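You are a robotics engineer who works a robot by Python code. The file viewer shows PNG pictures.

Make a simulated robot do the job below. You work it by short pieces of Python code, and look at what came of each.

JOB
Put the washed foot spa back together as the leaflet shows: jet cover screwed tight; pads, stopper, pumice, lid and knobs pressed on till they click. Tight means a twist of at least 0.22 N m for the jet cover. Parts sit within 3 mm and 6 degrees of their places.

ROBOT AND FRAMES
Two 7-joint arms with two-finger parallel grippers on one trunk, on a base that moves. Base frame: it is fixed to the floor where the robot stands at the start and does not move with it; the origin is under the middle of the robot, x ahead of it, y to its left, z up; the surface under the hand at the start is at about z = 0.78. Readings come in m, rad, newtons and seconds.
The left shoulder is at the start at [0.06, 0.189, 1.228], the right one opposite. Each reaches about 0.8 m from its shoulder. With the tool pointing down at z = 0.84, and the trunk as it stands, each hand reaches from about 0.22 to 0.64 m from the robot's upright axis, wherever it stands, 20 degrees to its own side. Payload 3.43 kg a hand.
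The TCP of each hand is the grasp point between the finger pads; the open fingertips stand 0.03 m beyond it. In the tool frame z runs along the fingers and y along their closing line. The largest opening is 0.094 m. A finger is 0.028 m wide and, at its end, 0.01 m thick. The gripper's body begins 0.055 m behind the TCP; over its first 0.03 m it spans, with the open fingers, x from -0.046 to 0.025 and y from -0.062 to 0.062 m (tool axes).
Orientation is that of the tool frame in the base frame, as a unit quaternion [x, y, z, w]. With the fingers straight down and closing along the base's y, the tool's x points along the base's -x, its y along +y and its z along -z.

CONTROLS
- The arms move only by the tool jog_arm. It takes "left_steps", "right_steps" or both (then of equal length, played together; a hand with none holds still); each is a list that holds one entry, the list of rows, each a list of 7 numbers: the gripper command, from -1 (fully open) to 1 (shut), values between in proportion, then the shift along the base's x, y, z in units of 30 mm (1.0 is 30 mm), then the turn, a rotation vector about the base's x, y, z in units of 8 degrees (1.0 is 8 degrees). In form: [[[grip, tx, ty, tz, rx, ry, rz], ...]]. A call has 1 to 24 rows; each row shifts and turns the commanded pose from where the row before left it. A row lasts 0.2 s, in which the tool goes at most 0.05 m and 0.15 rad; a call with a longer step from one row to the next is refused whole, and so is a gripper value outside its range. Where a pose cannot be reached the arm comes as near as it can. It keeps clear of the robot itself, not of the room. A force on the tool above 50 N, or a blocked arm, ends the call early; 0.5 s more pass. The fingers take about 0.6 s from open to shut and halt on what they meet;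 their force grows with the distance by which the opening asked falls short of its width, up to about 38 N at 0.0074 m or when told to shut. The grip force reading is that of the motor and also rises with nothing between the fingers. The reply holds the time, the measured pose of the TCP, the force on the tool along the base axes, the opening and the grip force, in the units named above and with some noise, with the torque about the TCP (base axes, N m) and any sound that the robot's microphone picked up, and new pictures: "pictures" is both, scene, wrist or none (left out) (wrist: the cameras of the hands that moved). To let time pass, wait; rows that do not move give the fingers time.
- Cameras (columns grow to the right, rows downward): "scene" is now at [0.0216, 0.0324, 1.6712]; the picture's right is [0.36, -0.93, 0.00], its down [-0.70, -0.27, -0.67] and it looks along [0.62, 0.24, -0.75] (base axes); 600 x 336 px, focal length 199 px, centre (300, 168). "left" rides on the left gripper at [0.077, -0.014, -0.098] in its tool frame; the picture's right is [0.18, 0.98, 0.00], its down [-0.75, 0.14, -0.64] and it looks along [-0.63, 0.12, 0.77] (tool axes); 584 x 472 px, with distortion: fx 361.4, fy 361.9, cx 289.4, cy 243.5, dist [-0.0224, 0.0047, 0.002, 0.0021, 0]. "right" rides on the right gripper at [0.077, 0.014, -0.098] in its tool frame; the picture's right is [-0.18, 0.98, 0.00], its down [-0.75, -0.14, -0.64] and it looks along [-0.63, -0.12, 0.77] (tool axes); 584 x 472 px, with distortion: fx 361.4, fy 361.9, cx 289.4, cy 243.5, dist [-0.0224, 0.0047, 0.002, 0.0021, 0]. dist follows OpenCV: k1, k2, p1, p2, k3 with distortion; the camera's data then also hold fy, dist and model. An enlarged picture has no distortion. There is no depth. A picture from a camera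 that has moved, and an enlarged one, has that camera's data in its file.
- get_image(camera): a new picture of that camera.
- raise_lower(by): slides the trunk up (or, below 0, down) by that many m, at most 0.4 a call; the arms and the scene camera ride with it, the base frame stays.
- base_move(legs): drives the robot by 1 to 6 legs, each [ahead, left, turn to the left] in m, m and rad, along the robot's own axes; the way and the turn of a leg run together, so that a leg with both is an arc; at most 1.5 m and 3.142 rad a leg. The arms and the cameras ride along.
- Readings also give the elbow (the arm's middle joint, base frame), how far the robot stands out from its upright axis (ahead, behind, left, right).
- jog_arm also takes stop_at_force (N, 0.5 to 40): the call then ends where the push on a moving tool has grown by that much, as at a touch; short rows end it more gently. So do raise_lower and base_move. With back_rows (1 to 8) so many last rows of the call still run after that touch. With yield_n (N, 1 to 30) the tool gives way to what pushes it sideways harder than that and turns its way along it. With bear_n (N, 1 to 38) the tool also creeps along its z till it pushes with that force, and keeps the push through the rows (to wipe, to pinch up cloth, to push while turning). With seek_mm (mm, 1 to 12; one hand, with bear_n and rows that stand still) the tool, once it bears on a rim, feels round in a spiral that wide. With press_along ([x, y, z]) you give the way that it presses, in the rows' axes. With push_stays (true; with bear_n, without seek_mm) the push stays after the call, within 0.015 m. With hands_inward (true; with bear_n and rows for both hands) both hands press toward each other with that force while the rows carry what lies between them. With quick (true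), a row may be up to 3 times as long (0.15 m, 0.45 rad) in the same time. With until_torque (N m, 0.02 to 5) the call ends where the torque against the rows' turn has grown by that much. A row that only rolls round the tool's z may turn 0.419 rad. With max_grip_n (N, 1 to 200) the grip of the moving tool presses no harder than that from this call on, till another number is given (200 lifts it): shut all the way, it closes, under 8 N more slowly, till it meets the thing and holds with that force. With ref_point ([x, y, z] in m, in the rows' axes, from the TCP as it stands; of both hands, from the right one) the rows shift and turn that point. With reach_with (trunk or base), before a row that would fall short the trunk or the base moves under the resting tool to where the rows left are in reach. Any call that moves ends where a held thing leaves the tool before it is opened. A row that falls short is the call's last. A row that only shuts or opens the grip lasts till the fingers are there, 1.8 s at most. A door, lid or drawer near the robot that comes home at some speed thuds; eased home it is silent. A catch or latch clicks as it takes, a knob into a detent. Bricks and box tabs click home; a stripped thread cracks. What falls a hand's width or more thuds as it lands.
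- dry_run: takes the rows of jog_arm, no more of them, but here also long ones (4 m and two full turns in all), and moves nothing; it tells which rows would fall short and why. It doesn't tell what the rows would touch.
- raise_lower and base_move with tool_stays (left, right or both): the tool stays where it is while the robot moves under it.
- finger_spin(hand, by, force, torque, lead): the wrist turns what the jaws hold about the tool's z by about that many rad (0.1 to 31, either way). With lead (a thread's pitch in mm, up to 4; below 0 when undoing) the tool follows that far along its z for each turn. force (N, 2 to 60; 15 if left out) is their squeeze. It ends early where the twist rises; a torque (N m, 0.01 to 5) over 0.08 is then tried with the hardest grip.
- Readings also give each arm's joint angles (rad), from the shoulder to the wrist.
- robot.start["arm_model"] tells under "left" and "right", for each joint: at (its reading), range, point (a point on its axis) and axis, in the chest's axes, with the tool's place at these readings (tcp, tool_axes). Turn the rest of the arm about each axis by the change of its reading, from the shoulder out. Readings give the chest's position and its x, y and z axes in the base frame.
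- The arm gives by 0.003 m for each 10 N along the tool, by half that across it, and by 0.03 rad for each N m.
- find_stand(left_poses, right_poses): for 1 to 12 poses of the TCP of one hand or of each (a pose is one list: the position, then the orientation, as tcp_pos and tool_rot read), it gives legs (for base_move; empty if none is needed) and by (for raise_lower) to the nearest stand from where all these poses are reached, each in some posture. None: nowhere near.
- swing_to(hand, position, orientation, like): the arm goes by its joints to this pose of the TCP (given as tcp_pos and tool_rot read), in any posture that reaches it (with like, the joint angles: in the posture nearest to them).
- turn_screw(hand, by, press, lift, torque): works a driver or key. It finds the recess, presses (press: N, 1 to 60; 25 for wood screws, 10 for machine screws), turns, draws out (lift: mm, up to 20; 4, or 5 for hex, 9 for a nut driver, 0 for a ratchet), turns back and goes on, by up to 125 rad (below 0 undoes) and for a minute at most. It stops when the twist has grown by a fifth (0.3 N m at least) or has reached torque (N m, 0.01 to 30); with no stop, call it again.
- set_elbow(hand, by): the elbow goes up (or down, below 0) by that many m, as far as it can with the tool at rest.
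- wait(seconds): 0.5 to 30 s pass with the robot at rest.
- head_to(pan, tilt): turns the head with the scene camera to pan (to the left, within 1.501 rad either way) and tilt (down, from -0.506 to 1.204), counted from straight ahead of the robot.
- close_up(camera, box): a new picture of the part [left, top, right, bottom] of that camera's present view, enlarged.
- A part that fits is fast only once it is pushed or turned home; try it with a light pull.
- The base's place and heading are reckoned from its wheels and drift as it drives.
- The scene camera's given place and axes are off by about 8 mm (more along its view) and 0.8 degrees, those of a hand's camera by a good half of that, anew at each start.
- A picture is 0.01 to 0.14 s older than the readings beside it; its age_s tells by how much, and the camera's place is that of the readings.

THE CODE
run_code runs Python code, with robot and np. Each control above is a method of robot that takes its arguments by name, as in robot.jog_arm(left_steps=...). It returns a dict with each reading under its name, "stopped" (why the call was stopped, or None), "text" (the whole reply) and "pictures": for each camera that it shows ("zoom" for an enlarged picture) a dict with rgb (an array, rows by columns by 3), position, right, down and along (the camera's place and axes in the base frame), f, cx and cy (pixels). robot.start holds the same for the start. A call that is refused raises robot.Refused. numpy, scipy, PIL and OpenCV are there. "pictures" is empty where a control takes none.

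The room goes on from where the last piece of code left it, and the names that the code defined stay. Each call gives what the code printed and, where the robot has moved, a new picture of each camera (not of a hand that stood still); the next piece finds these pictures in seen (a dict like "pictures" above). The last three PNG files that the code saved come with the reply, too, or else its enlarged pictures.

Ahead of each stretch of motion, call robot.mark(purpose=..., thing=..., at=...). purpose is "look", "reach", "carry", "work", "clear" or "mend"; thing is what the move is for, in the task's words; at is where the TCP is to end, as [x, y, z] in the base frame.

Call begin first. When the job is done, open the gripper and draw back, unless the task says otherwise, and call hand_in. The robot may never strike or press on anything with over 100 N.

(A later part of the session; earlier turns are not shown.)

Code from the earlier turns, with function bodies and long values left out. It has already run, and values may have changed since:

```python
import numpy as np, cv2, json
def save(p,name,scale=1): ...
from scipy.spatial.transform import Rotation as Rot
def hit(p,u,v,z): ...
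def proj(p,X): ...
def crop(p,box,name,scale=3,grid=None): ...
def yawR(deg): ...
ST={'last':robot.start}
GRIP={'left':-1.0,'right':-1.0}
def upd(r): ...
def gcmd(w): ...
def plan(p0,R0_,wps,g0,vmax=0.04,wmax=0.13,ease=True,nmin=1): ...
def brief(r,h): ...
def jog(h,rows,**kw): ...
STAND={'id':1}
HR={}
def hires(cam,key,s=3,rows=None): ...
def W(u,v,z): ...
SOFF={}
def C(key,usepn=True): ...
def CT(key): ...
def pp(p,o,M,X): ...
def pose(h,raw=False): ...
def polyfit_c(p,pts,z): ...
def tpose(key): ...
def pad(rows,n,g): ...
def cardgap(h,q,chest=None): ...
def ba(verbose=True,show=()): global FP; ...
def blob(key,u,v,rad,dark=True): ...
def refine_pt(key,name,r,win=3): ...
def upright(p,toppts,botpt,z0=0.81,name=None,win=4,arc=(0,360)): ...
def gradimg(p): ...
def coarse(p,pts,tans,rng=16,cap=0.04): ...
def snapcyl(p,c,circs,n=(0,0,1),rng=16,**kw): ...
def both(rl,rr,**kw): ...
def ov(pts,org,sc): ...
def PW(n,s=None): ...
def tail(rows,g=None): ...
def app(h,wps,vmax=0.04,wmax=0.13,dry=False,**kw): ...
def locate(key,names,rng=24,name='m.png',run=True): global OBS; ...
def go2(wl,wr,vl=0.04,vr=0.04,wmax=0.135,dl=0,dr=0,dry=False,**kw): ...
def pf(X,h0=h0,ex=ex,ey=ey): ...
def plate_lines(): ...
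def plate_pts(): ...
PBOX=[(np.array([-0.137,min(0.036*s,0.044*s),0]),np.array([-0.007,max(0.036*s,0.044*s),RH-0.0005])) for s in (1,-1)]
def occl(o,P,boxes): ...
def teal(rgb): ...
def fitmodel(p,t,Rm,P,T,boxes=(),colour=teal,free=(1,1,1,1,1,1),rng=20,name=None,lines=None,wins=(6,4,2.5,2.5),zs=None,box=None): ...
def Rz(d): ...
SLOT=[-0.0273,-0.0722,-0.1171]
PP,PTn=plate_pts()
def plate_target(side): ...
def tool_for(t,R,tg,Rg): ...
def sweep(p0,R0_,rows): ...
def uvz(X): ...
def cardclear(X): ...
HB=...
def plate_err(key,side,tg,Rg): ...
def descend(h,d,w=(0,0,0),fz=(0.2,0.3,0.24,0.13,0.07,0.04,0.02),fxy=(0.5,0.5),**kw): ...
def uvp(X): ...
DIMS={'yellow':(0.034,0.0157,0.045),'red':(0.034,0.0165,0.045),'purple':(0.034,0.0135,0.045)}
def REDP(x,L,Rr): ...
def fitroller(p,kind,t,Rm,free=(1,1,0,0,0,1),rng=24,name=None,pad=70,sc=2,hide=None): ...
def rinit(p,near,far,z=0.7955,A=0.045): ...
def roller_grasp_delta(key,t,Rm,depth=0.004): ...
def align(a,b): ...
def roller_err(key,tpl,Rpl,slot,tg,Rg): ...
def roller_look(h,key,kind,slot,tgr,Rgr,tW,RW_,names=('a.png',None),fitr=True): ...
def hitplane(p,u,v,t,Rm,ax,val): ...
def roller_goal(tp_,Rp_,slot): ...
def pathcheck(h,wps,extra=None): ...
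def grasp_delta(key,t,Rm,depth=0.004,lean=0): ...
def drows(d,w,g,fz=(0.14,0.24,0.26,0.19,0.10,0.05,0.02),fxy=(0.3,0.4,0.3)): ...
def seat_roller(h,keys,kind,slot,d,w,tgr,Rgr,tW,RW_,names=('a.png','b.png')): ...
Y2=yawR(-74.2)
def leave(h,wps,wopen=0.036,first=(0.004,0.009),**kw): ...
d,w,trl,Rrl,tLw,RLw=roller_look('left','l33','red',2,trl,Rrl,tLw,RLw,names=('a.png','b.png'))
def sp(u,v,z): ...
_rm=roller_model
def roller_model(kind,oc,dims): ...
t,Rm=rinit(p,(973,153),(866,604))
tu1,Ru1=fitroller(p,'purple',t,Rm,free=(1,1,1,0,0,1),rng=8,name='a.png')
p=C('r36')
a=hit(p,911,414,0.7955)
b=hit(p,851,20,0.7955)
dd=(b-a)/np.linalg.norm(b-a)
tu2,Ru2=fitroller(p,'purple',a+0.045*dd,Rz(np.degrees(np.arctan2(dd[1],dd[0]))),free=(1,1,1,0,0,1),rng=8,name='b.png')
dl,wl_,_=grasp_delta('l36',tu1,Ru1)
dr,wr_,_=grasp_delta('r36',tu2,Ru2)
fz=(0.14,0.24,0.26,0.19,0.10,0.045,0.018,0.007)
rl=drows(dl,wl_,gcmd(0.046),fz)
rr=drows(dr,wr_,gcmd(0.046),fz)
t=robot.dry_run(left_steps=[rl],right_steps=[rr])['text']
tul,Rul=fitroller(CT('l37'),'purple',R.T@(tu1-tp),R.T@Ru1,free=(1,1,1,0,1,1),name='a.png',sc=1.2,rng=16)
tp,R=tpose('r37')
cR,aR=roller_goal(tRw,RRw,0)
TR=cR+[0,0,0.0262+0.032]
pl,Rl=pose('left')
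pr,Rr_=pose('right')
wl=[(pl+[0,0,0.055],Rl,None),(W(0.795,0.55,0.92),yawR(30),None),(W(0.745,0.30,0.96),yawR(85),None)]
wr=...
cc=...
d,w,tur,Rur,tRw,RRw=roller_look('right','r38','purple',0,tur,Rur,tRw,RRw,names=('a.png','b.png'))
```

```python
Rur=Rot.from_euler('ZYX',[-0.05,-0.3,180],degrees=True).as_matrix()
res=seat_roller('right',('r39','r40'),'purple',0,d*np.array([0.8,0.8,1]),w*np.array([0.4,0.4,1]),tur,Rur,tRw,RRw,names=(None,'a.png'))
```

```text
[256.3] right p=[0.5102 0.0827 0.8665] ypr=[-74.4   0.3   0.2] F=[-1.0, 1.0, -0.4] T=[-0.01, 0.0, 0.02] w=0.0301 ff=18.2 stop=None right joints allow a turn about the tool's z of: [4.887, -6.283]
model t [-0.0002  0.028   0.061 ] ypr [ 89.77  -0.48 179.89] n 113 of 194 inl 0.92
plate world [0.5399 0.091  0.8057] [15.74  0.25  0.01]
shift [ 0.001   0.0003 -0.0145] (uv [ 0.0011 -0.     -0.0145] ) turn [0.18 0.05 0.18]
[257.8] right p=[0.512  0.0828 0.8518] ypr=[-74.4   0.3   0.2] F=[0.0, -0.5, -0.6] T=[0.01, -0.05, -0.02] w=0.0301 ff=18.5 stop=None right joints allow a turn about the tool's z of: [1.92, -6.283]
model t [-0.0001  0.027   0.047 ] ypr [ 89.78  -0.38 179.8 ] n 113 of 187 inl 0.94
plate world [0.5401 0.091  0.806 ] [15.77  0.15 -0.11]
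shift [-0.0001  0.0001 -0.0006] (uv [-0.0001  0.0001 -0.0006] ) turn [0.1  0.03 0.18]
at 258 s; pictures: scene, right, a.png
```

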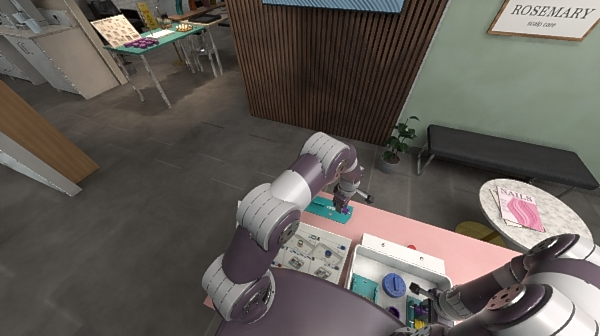

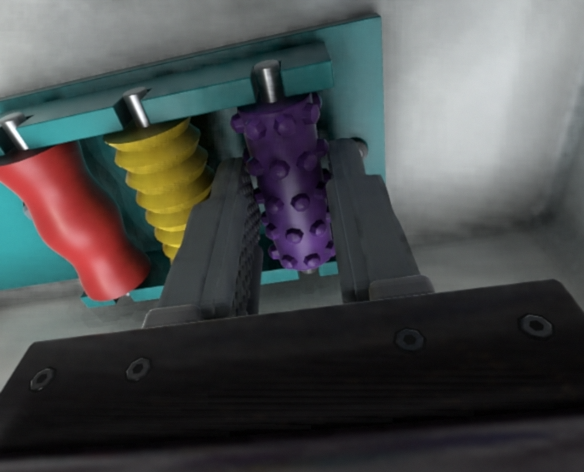

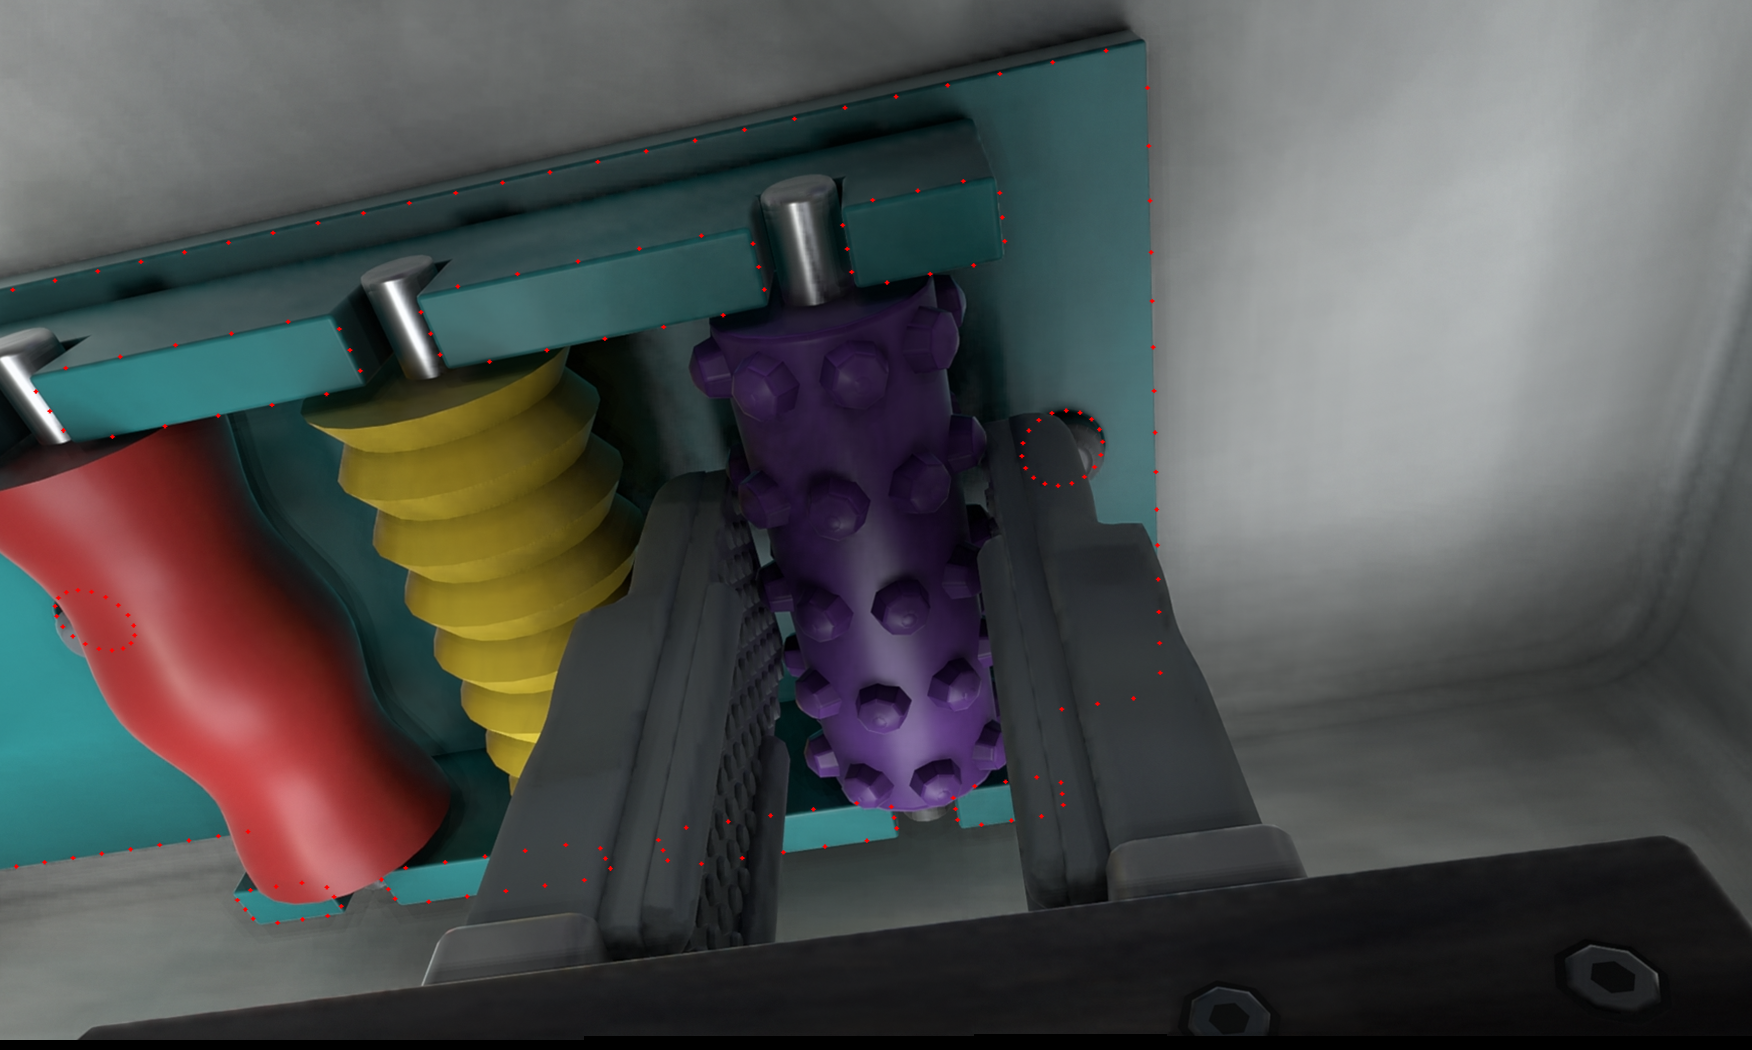

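```python
p=C('r29');crop(HR['r29'],(1380,180,1752,500),'a.png',scale=3)
print([ (k,np.round(proj(C(k),W(0.50,-0.45,0.79))[0])) for k in ('r15','r29','r30','r35')])
c,r_=polyfit_c(p,[(1600,223),(1686,300),(1620,425),(1510,467),(1424,385),(1480,275)],0.789);print(uvp(c),r_)
crop(HR['r15'],(1400,350,1700,600),'b.png',scale=3)
p=C('r35');cp2,rp=polyfit_c(p,[(190,447),(119,500),(170,590),(250,613),(320,560),(280,478)],0.792);print('pad2',uvp(cp2),rp)
cb_,rb_=polyfit_c(p,[(1622,180),(1665,223),(1720,205),(1660,90),(1720,60)],0.797);print('blue',uvp(cb_),rb_)
cL,aL=roller_goal(tLw,RLw,0);Y4=yawR(106.33);TL=cL+[0,0,0.032]-Y4.apply([tul[0],0,tul[2]]);print(uvp(TL))
pl,Rl=pose('left');pr,Rr_=pose('right')
x0,y0,hd=ST['last']['robot x, y, heading'];print(uvp(np.array([x0,y0,0])))
wl=[(W(0.715,0.19,0.965),yawR(100),None),(W(0.62,0.125,0.962),Y4,None),(W(0.53,0.133,0.945),Y4,None),(TL+[0,0,0.035],Y4,None),(TL,Y4,None)]
print(min(cardclear(p_+R_.apply(HB)) for p_,R_ in sweep(pl,Rl,plan(pl,Rl,wl,0))))
app('left',wl,dry=True)
```

```text
[('r15', array([1460.,  447.])), ('r29', array([1463.,  289.])), ('r30', array([1717.,  874.])), ('r35', array([1142.,  606.]))]
[ 0.4879 -0.4717  0.789 ] 0.02328535832776575
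pad2 [ 0.3077 -0.2745  0.792 ] 0.02664928359645113
blue [ 0.6532 -0.4101  0.797 ] 0.01617791958551195
[0.5156 0.1371 0.8842]
[0.2679 0.2675 0.    ]
0.037445918266687125
13 every row is in reach
at 258 s; pictures: scene, a.png, b.png
```

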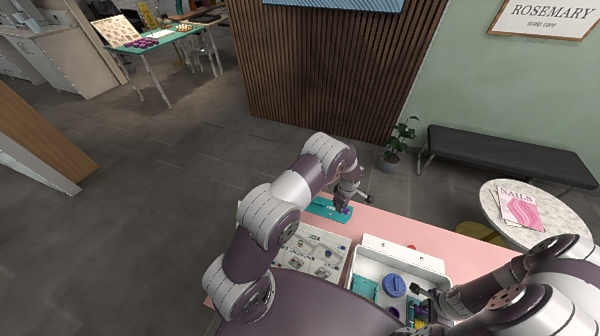

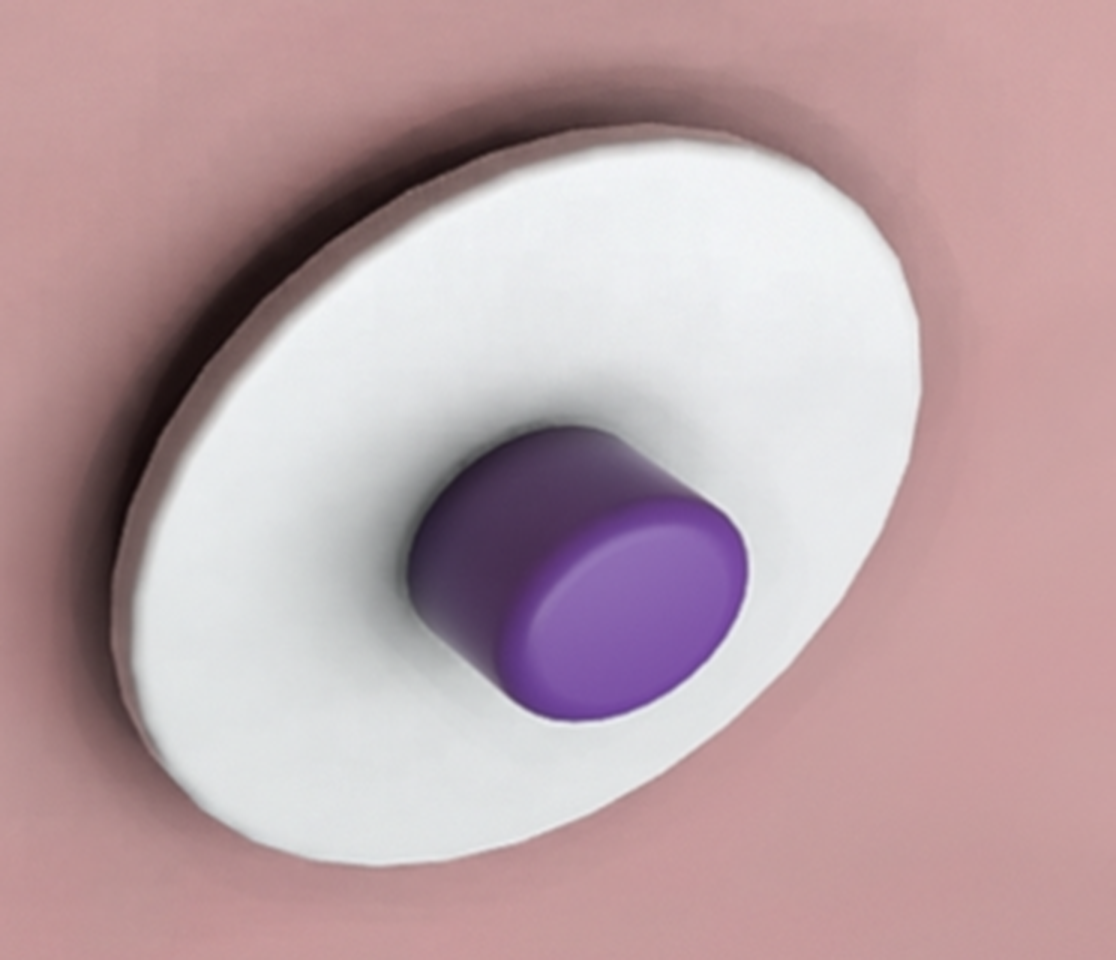

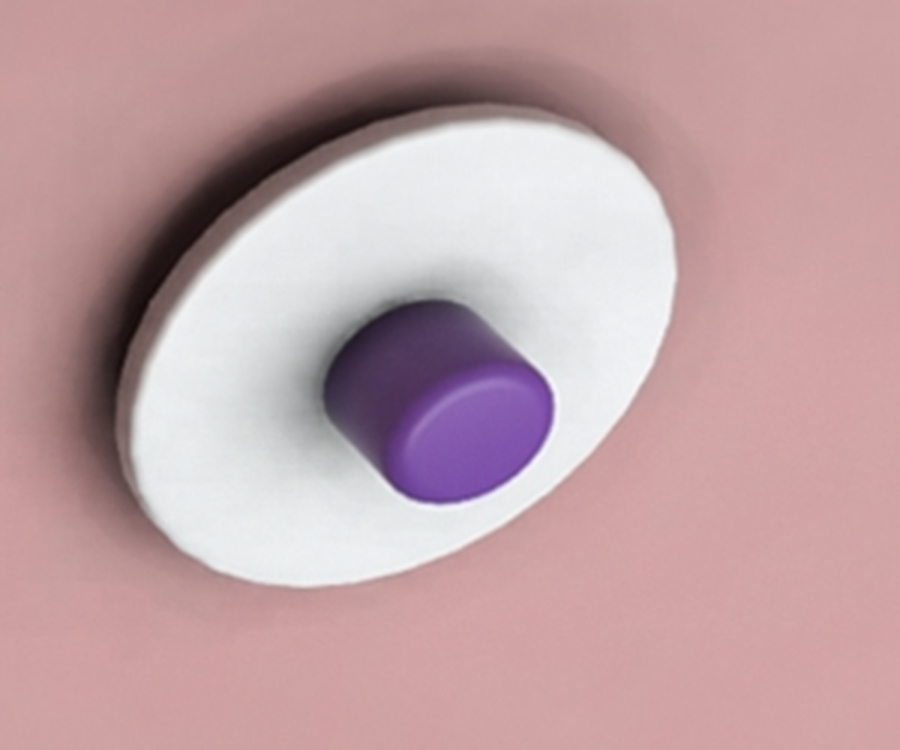

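```python
SH2=W(-0.168,-0.1575,0);wlid=W(0.488,-0.472,0.789)
wr=[(pr+[0,0,0.055],Rr_,gcmd(0.037)),(W(0.53,-0.09,0.94),Y2,gcmd(0.037)),(W(0.60,-0.22,0.935),yawR(-67),gcmd(0.036)),(wlid-SH2+[0,0,0.10],yawR(-62),gcmd(0.036))]
robot.mark(purpose='clear',thing='purple roller',at=list(map(float,wr[0][0])))
rr=leave('right',wr)
rl=[[GRIP['left'],0,0,0,0,0,0]]*3+tail(plan(pl,Rl,wl,GRIP['left']));n=max(len(rl),len(rr));rl=pad(rl,n,0);rr=pad(rr,n,0);print(n)
t=robot.dry_run(left_steps=[rl],right_steps=[rr])['text'];assert 'every row' in t,t
robot.mark(purpose='carry',thing='last purple roller',at=list(map(float,TL)))
r=both(rl,rr)
d,w,tul,Rul,tLw,RLw=roller_look('left','l39','purple',0,tul,Rul,tLw,RLw,names=('a.png','b.png'))
```

```text
[259.1] right p=[0.5125 0.0831 0.8513] ypr=[-74.4   0.3   0.2] F=[0.3, 0.0, -0.5] T=[0.01, -0.03, 0.03] w=0.0359 ff=0.1 stop=None right joints allow a turn about the tool's z of: [1.92, -6.283]
16
[262.7] left p=[0.458  0.2735 0.8829] ypr=[106.4   0.   -0.2] F=[-0.6, 0.2, 0.3] T=[0.04, 0.05, 0.03] w=0.03 ff=17.6 stop=None left joints allow a turn about the tool's z of: [5.585, -0.349] | right joints allow a turn about the tool's z of: [2.443, -3.491]
[262.7] right p=[ 0.7168 -0.1197  0.8883] ypr=[-62.1   0.    0. ] F=[0.5, -0.7, -0.6] T=[-0.01, 0.04, -0.02] w=0.0371 ff=0.0 stop=None left joints allow a turn about the tool's z of: [5.585, -0.349] | right joints allow a turn about the tool's z of: [2.443, -3.491]
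model t [-0.0012 -0.0279  0.0785] ypr [-89.8   -0.48 179.74] n 145 of 209 inl 0.81
model t [-0.0007  0.0002  0.0252] ypr [  -0.1    -0.51 -179.75] n 153 of 157 inl 0.77
model t [-0.0007  0.0003  0.0252] ypr [  -0.13   -0.52 -179.75] n 153 of 157 inl 0.80
plate world [0.4853 0.2829 0.805 ] [16.13  0.36 -0.23]
shift [ 0.0007  0.0013 -0.0331] (uv [ 0.0011  0.001  -0.0331] ) turn [-0.74 -0.22 -0.32]
at 263 s; pictures: scene, right, left, a.png, b.png
```

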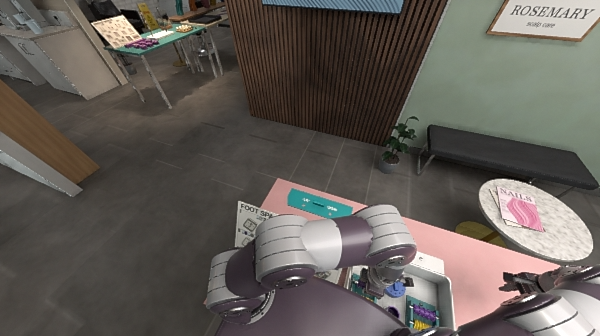

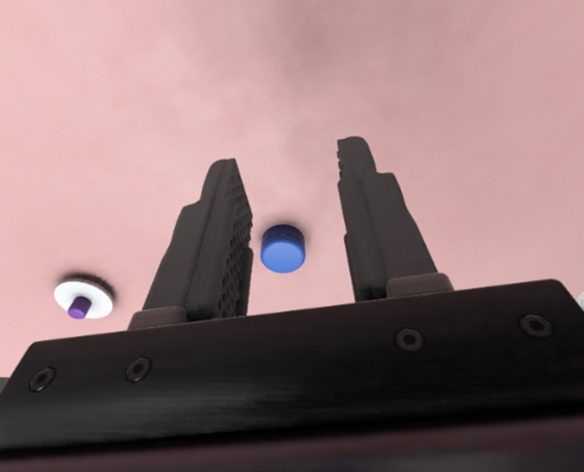

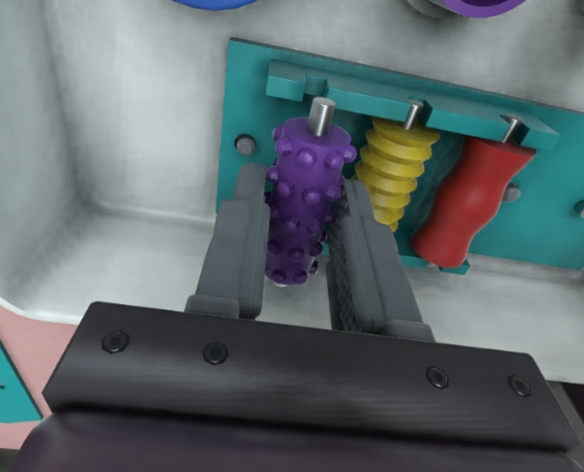

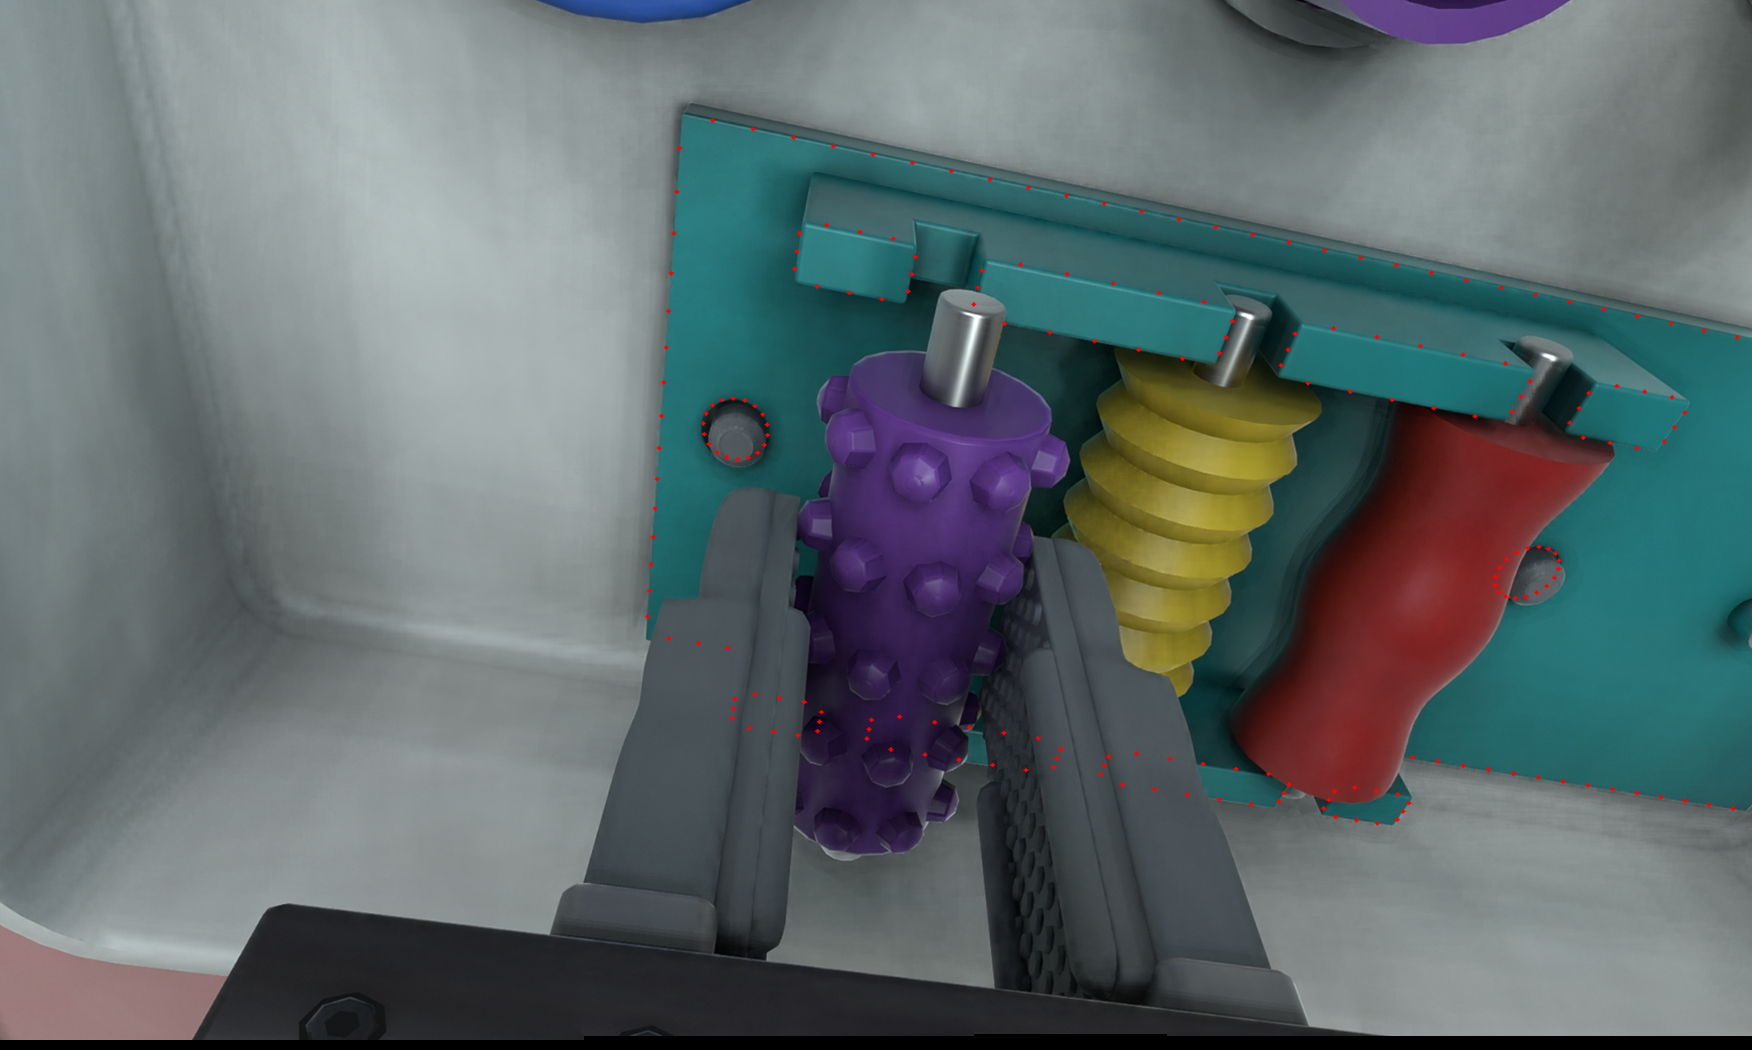

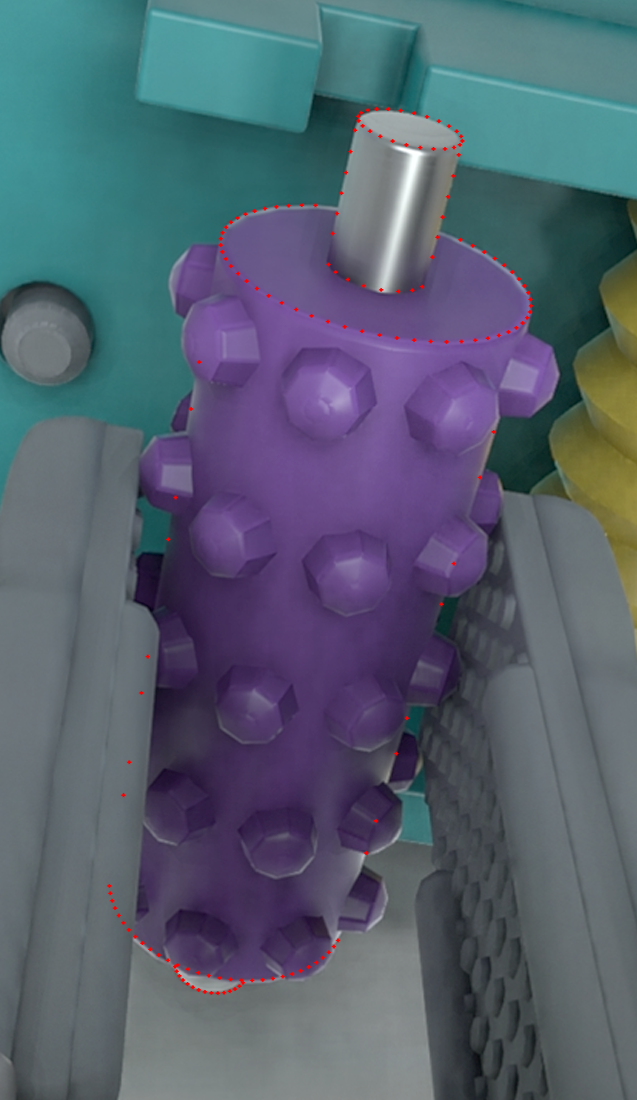

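```python
hires('right','r41')
Rul=Rot.from_euler('ZYX',[-0.05,-0.25,180],degrees=True).as_matrix();tul=np.array([-0.0006,0.0001,0.0251])
res=seat_roller('left',('l40','l41'),'purple',0,d*np.array([0.85,0.85,1]),w*np.array([0.4,0.4,0.8]),tul,Rul,tLw,RLw,names=(None,'a.png'))
```

```text
[264.1] left p=[0.4585 0.275  0.8655] ypr=[105.8   0.2  -0.3] F=[-0.1, -0.2, -0.2] T=[0.0, 0.02, 0.0] w=0.03 ff=18.2 stop=None left joints allow a turn about the tool's z of: [5.585, -0.349]
model t [-0.0006 -0.0269  0.061 ] ypr [ -90.29   -0.52 -179.82] n 132 of 199 inl 0.81
plate world [0.4838 0.2826 0.8057] [16.17  0.32 -0.11]
shift [ 0.     -0.0002 -0.0157] (uv [-0.     -0.0002 -0.0157] ) turn [-0.07 -0.02  0.23]
[265.7] left p=[0.4589 0.2733 0.85  ] ypr=[106.4   0.3  -0. ] F=[0.3, 0.5, 1.5] T=[0.06, 0.0, -0.04] w=0.03 ff=18.0 stop=None left joints allow a turn about the tool's z of: [5.585, -0.349]
model t [-0.0008 -0.0265  0.0451] ypr [ -89.82   -0.4  -179.9 ] n 129 of 192 inl 0.83
plate world [0.4847 0.2825 0.8057] [16.18  0.26 -0.12]
shift [-0.0006  0.0001  0.0002] (uv [-0.0006  0.0003  0.0002] ) turn [-0.14 -0.04 -0.23]
at 266 s; pictures: scene, left, a.png
```

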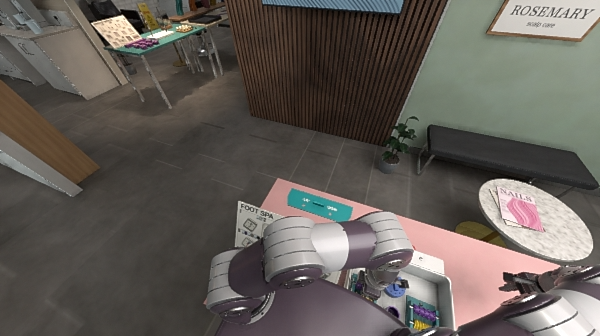

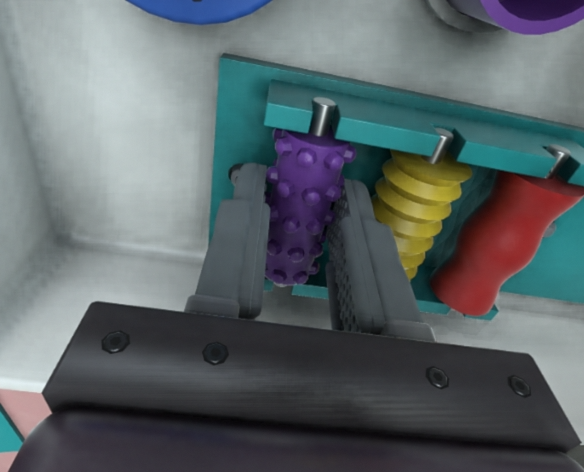

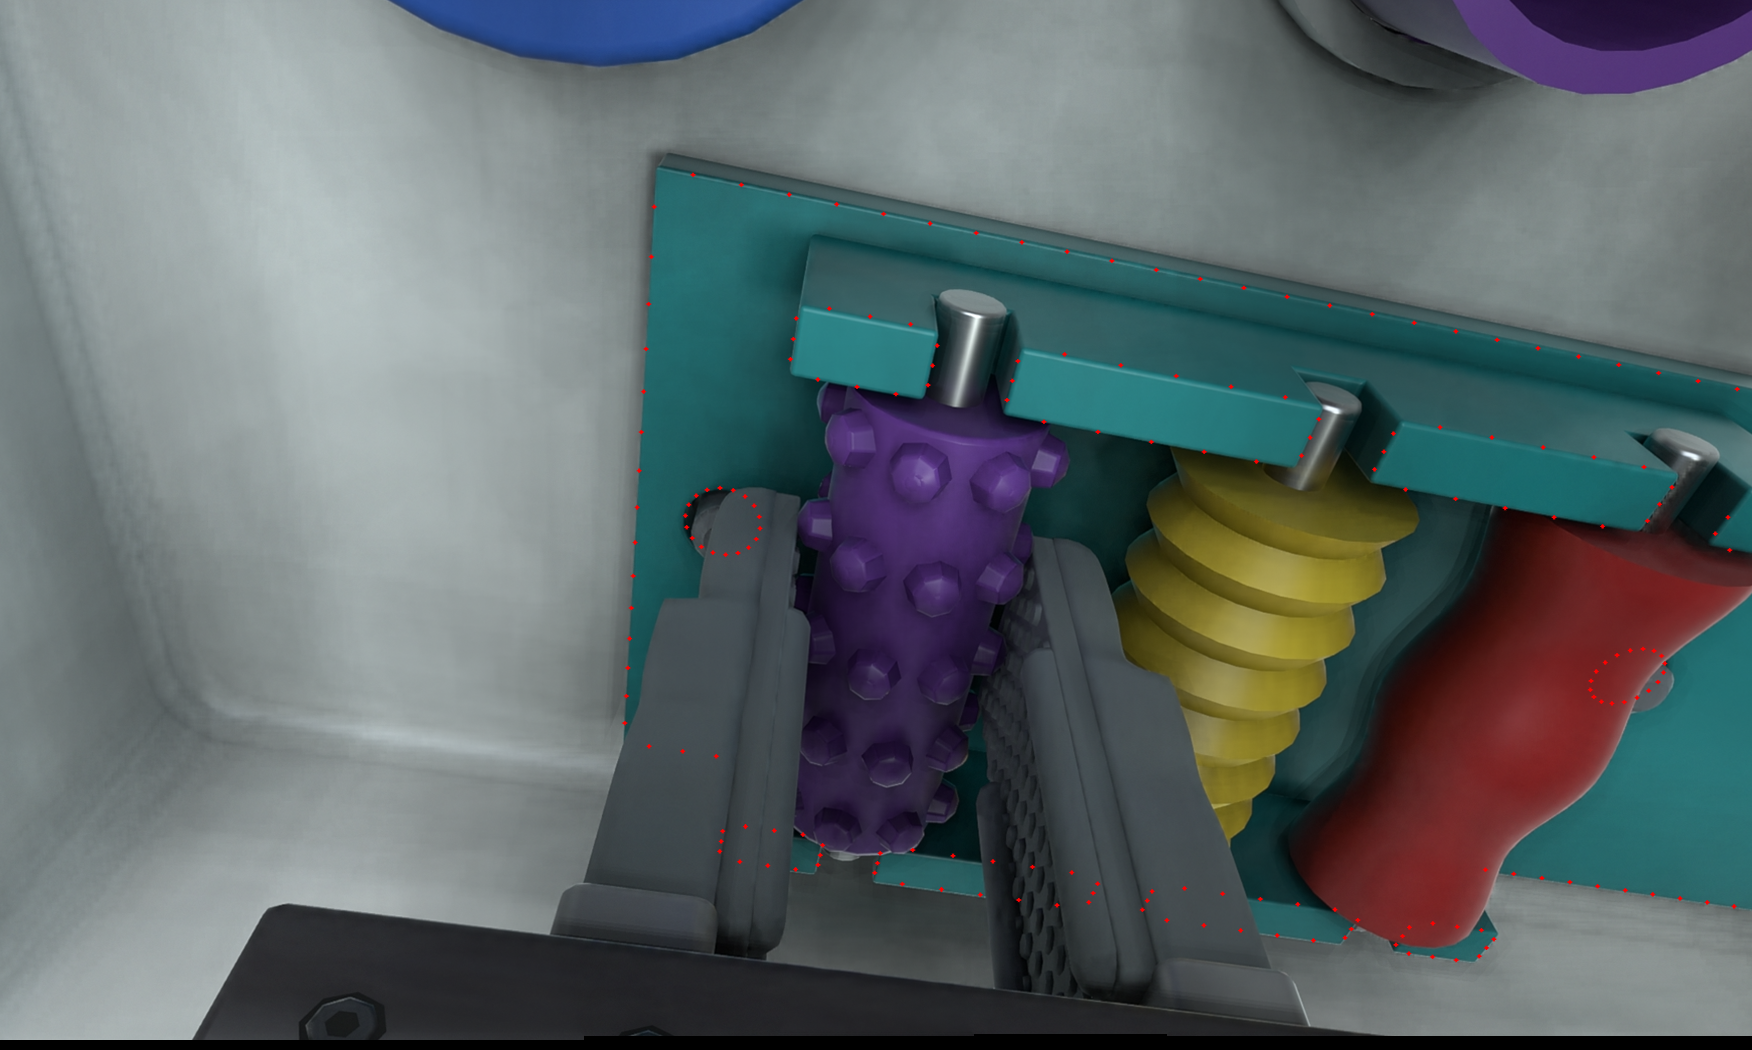

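```python
def check_rollers(key,tW,RW_,which,name=None):
    tp,R=tpose(key);p=CT(key)
    tpl,Rpl=fitmodel(p,R.T@(tW-tp),R.T@RW_,PP,PTn,PBOX,free=(1,1,1,1,1,1),rng=24)
    q=dict(p);q['position']=Rpl.T@(p['position']-tpl)
    for k in ('right','down','along'): q[k]=Rpl.T@p[k]
    s=np.sign(q['position'][1])
    for sl,kind in which:
        t0=np.array([SLOT[sl],0,0.020]);hide=lambda X:occl(q['position'],X,PBOX)
        t,Rm=fitroller(q,kind,t0,Rz(90*s),free=(1,1,0,0,0,0),rng=22,hide=hide,name=name and name%sl,sc=1.2);print('   ==>',key,kind,np.round((t-t0)*1000,2))
check_rollers('l24',tLw,RLw,[(1,'yellow')])
check_rollers('l33',tLw,RLw,[(1,'yellow')])
check_rollers('l39',tLw,RLw,[(1,'yellow'),(2,'red')],name='c%d.png')
check_rollers('r38',tRw,RRw,[(1,'yellow'),(2,'red')])
```

```text
model t [-0.0026  0.072   0.0465] ypr [  90.14   -0.31 -179.96] n 130 of 210 inl 0.89
model t [-0.0718  0.0013  0.02  ] ypr [90.  0.  0.] n 149 of 161 inl 0.83
model t [-0.0718  0.0013  0.02  ] ypr [90.  0.  0.] n 137 of 153 inl 0.84
   ==> l24 yellow [0.45 1.28 0.  ]
model t [-0.001   0.1176  0.0783] ypr [ 89.94  -0.3  179.54] n 176 of 233 inl 0.80
model t [-0.0719  0.0015  0.02  ] ypr [90.  0.  0.] n 145 of 166 inl 0.78
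model t [-0.0719  0.0015  0.02  ] ypr [90.  0.  0.] n 137 of 155 inl 0.82
   ==> l33 yellow [0.3  1.49 0.  ]
model t [-0.0012 -0.0279  0.0786] ypr [-89.8   -0.48 179.74] n 146 of 209 inl 0.75
model t [-0.0717  0.0022  0.02  ] ypr [-90.   0.   0.] n 135 of 164 inl 0.71
model t [-0.0717  0.0022  0.02  ] ypr [-90.   0.   0.] n 127 of 149 inl 0.82
   ==> l39 yellow [0.53 2.17 0.  ]
model t [-0.1176 -0.0004  0.02  ] ypr [-90.   0.   0.] n 165 of 168 inl 0.65
model t [-0.1176 -0.0004  0.02  ] ypr [-90.   0.   0.] n 164 of 166 inl 0.75
   ==> l39 red [-0.53 -0.41  0.  ]
model t [0.001  0.0279 0.0779] ypr [  90.31   -0.12 -179.81] n 136 of 202 inl 0.85
model t [-0.0716  0.0003  0.02  ] ypr [90.  0.  0.] n 147 of 169 inl 0.76
model t [-0.0716  0.0003  0.02  ] ypr [90.  0.  0.] n 144 of 167 inl 0.79
   ==> r38 yellow [0.56 0.28 0.  ]
model t [-0.1177  0.0011  0.02  ] ypr [90.  0.  0.] n 166 of 172 inl 0.58
model t [-0.1177  0.0012  0.02  ] ypr [90.  0.  0.] n 159 of 160 inl 0.70
   ==> r38 red [-0.61  1.16 -0.  ]
at 266 s; pictures: c1.png, c2.png
```

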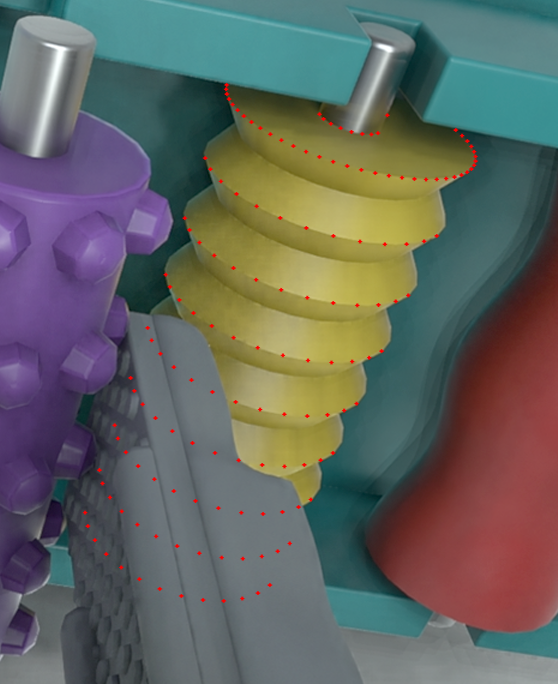

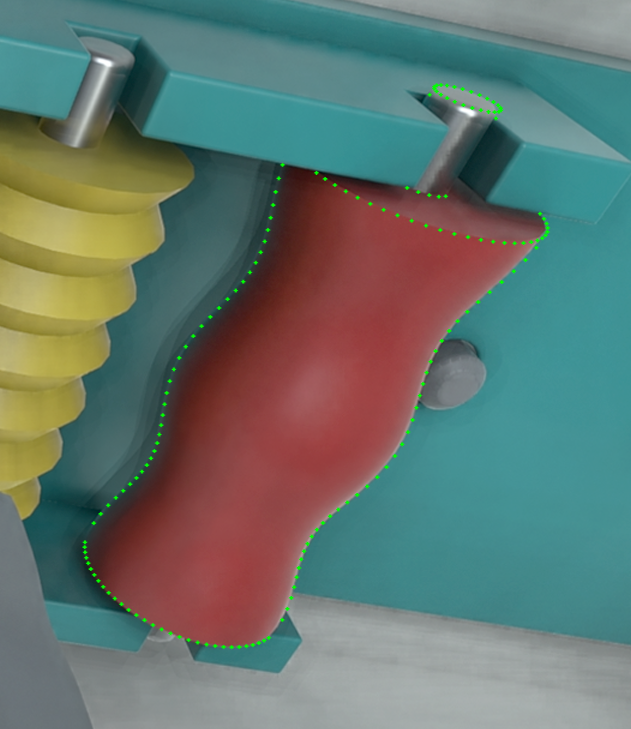

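```python
pl,Rl=pose('left')
wl=[(pl+[0,0,0.06],Rl,gcmd(0.037)),(W(0.525,0.138,0.99),Y4,gcmd(0.037))]
robot.mark(purpose='clear',thing='last purple roller',at=list(map(float,wl[-1][0])))
r=jog('left',leave('left',wl))
hires('left','l42');save(HR['l42'],'c.png')
robot.mark(purpose='reach',thing='basket lid',at=list(map(float,wlid+[0,0,0.03])))
hd=ST['last']['robot x, y, heading'][2];leg=Rz(-np.degrees(hd))@SH2;print(leg)
r=upd(robot.base_move(legs=[[float(leg[0]),float(leg[1]),0.0]]));STAND['id']=5;SOFF[5]=SOFF[4].copy();brief(r,'left');brief(r,'right');print(r['robot x, y, heading'])
hires('right','r42');save(HR['r42'],'b.png');s=hires('scene','s33');save(s,'a.png')
```

```text
[266.3] left p=[0.4575 0.2751 0.8493] ypr=[106.4   0.2  -0.1] F=[-0.9, 0.7, 0.6] T=[0.01, 0.0, 0.01] w=0.0361 ff=0.1 stop=None left joints allow a turn about the tool's z of: [5.585, -0.349]
[268.6] left p=[0.4645 0.2775 0.9889] ypr=[106.4   0.4  -0.2] F=[0.2, -0.4, 0.1] T=[-0.03, 0.03, -0.01] w=0.0373 ff=0.1 stop=None left joints allow a turn about the tool's z of: [1.047, -0.349]
[-0.1694 -0.156   0.    ]
[270.8] left p=[0.3437 0.0803 0.9871] ypr=[106.4  -0.    0.2] F=[0.0, 0.2, 0.7] T=[0.02, 0.02, 0.04] w=0.0373 ff=0.1 stop=None 
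[270.8] right p=[ 0.5941 -0.318   0.8876] ypr=[-62.   0.   0.] F=[0.7, 0.7, -0.7] T=[0.03, -0.03, -0.02] w=0.0371 ff=0.0 stop=None 
[0.0664, 0.1334, 0.302]
at 271 s; pictures: scene, right, left, c.png, b.png, a.png
```

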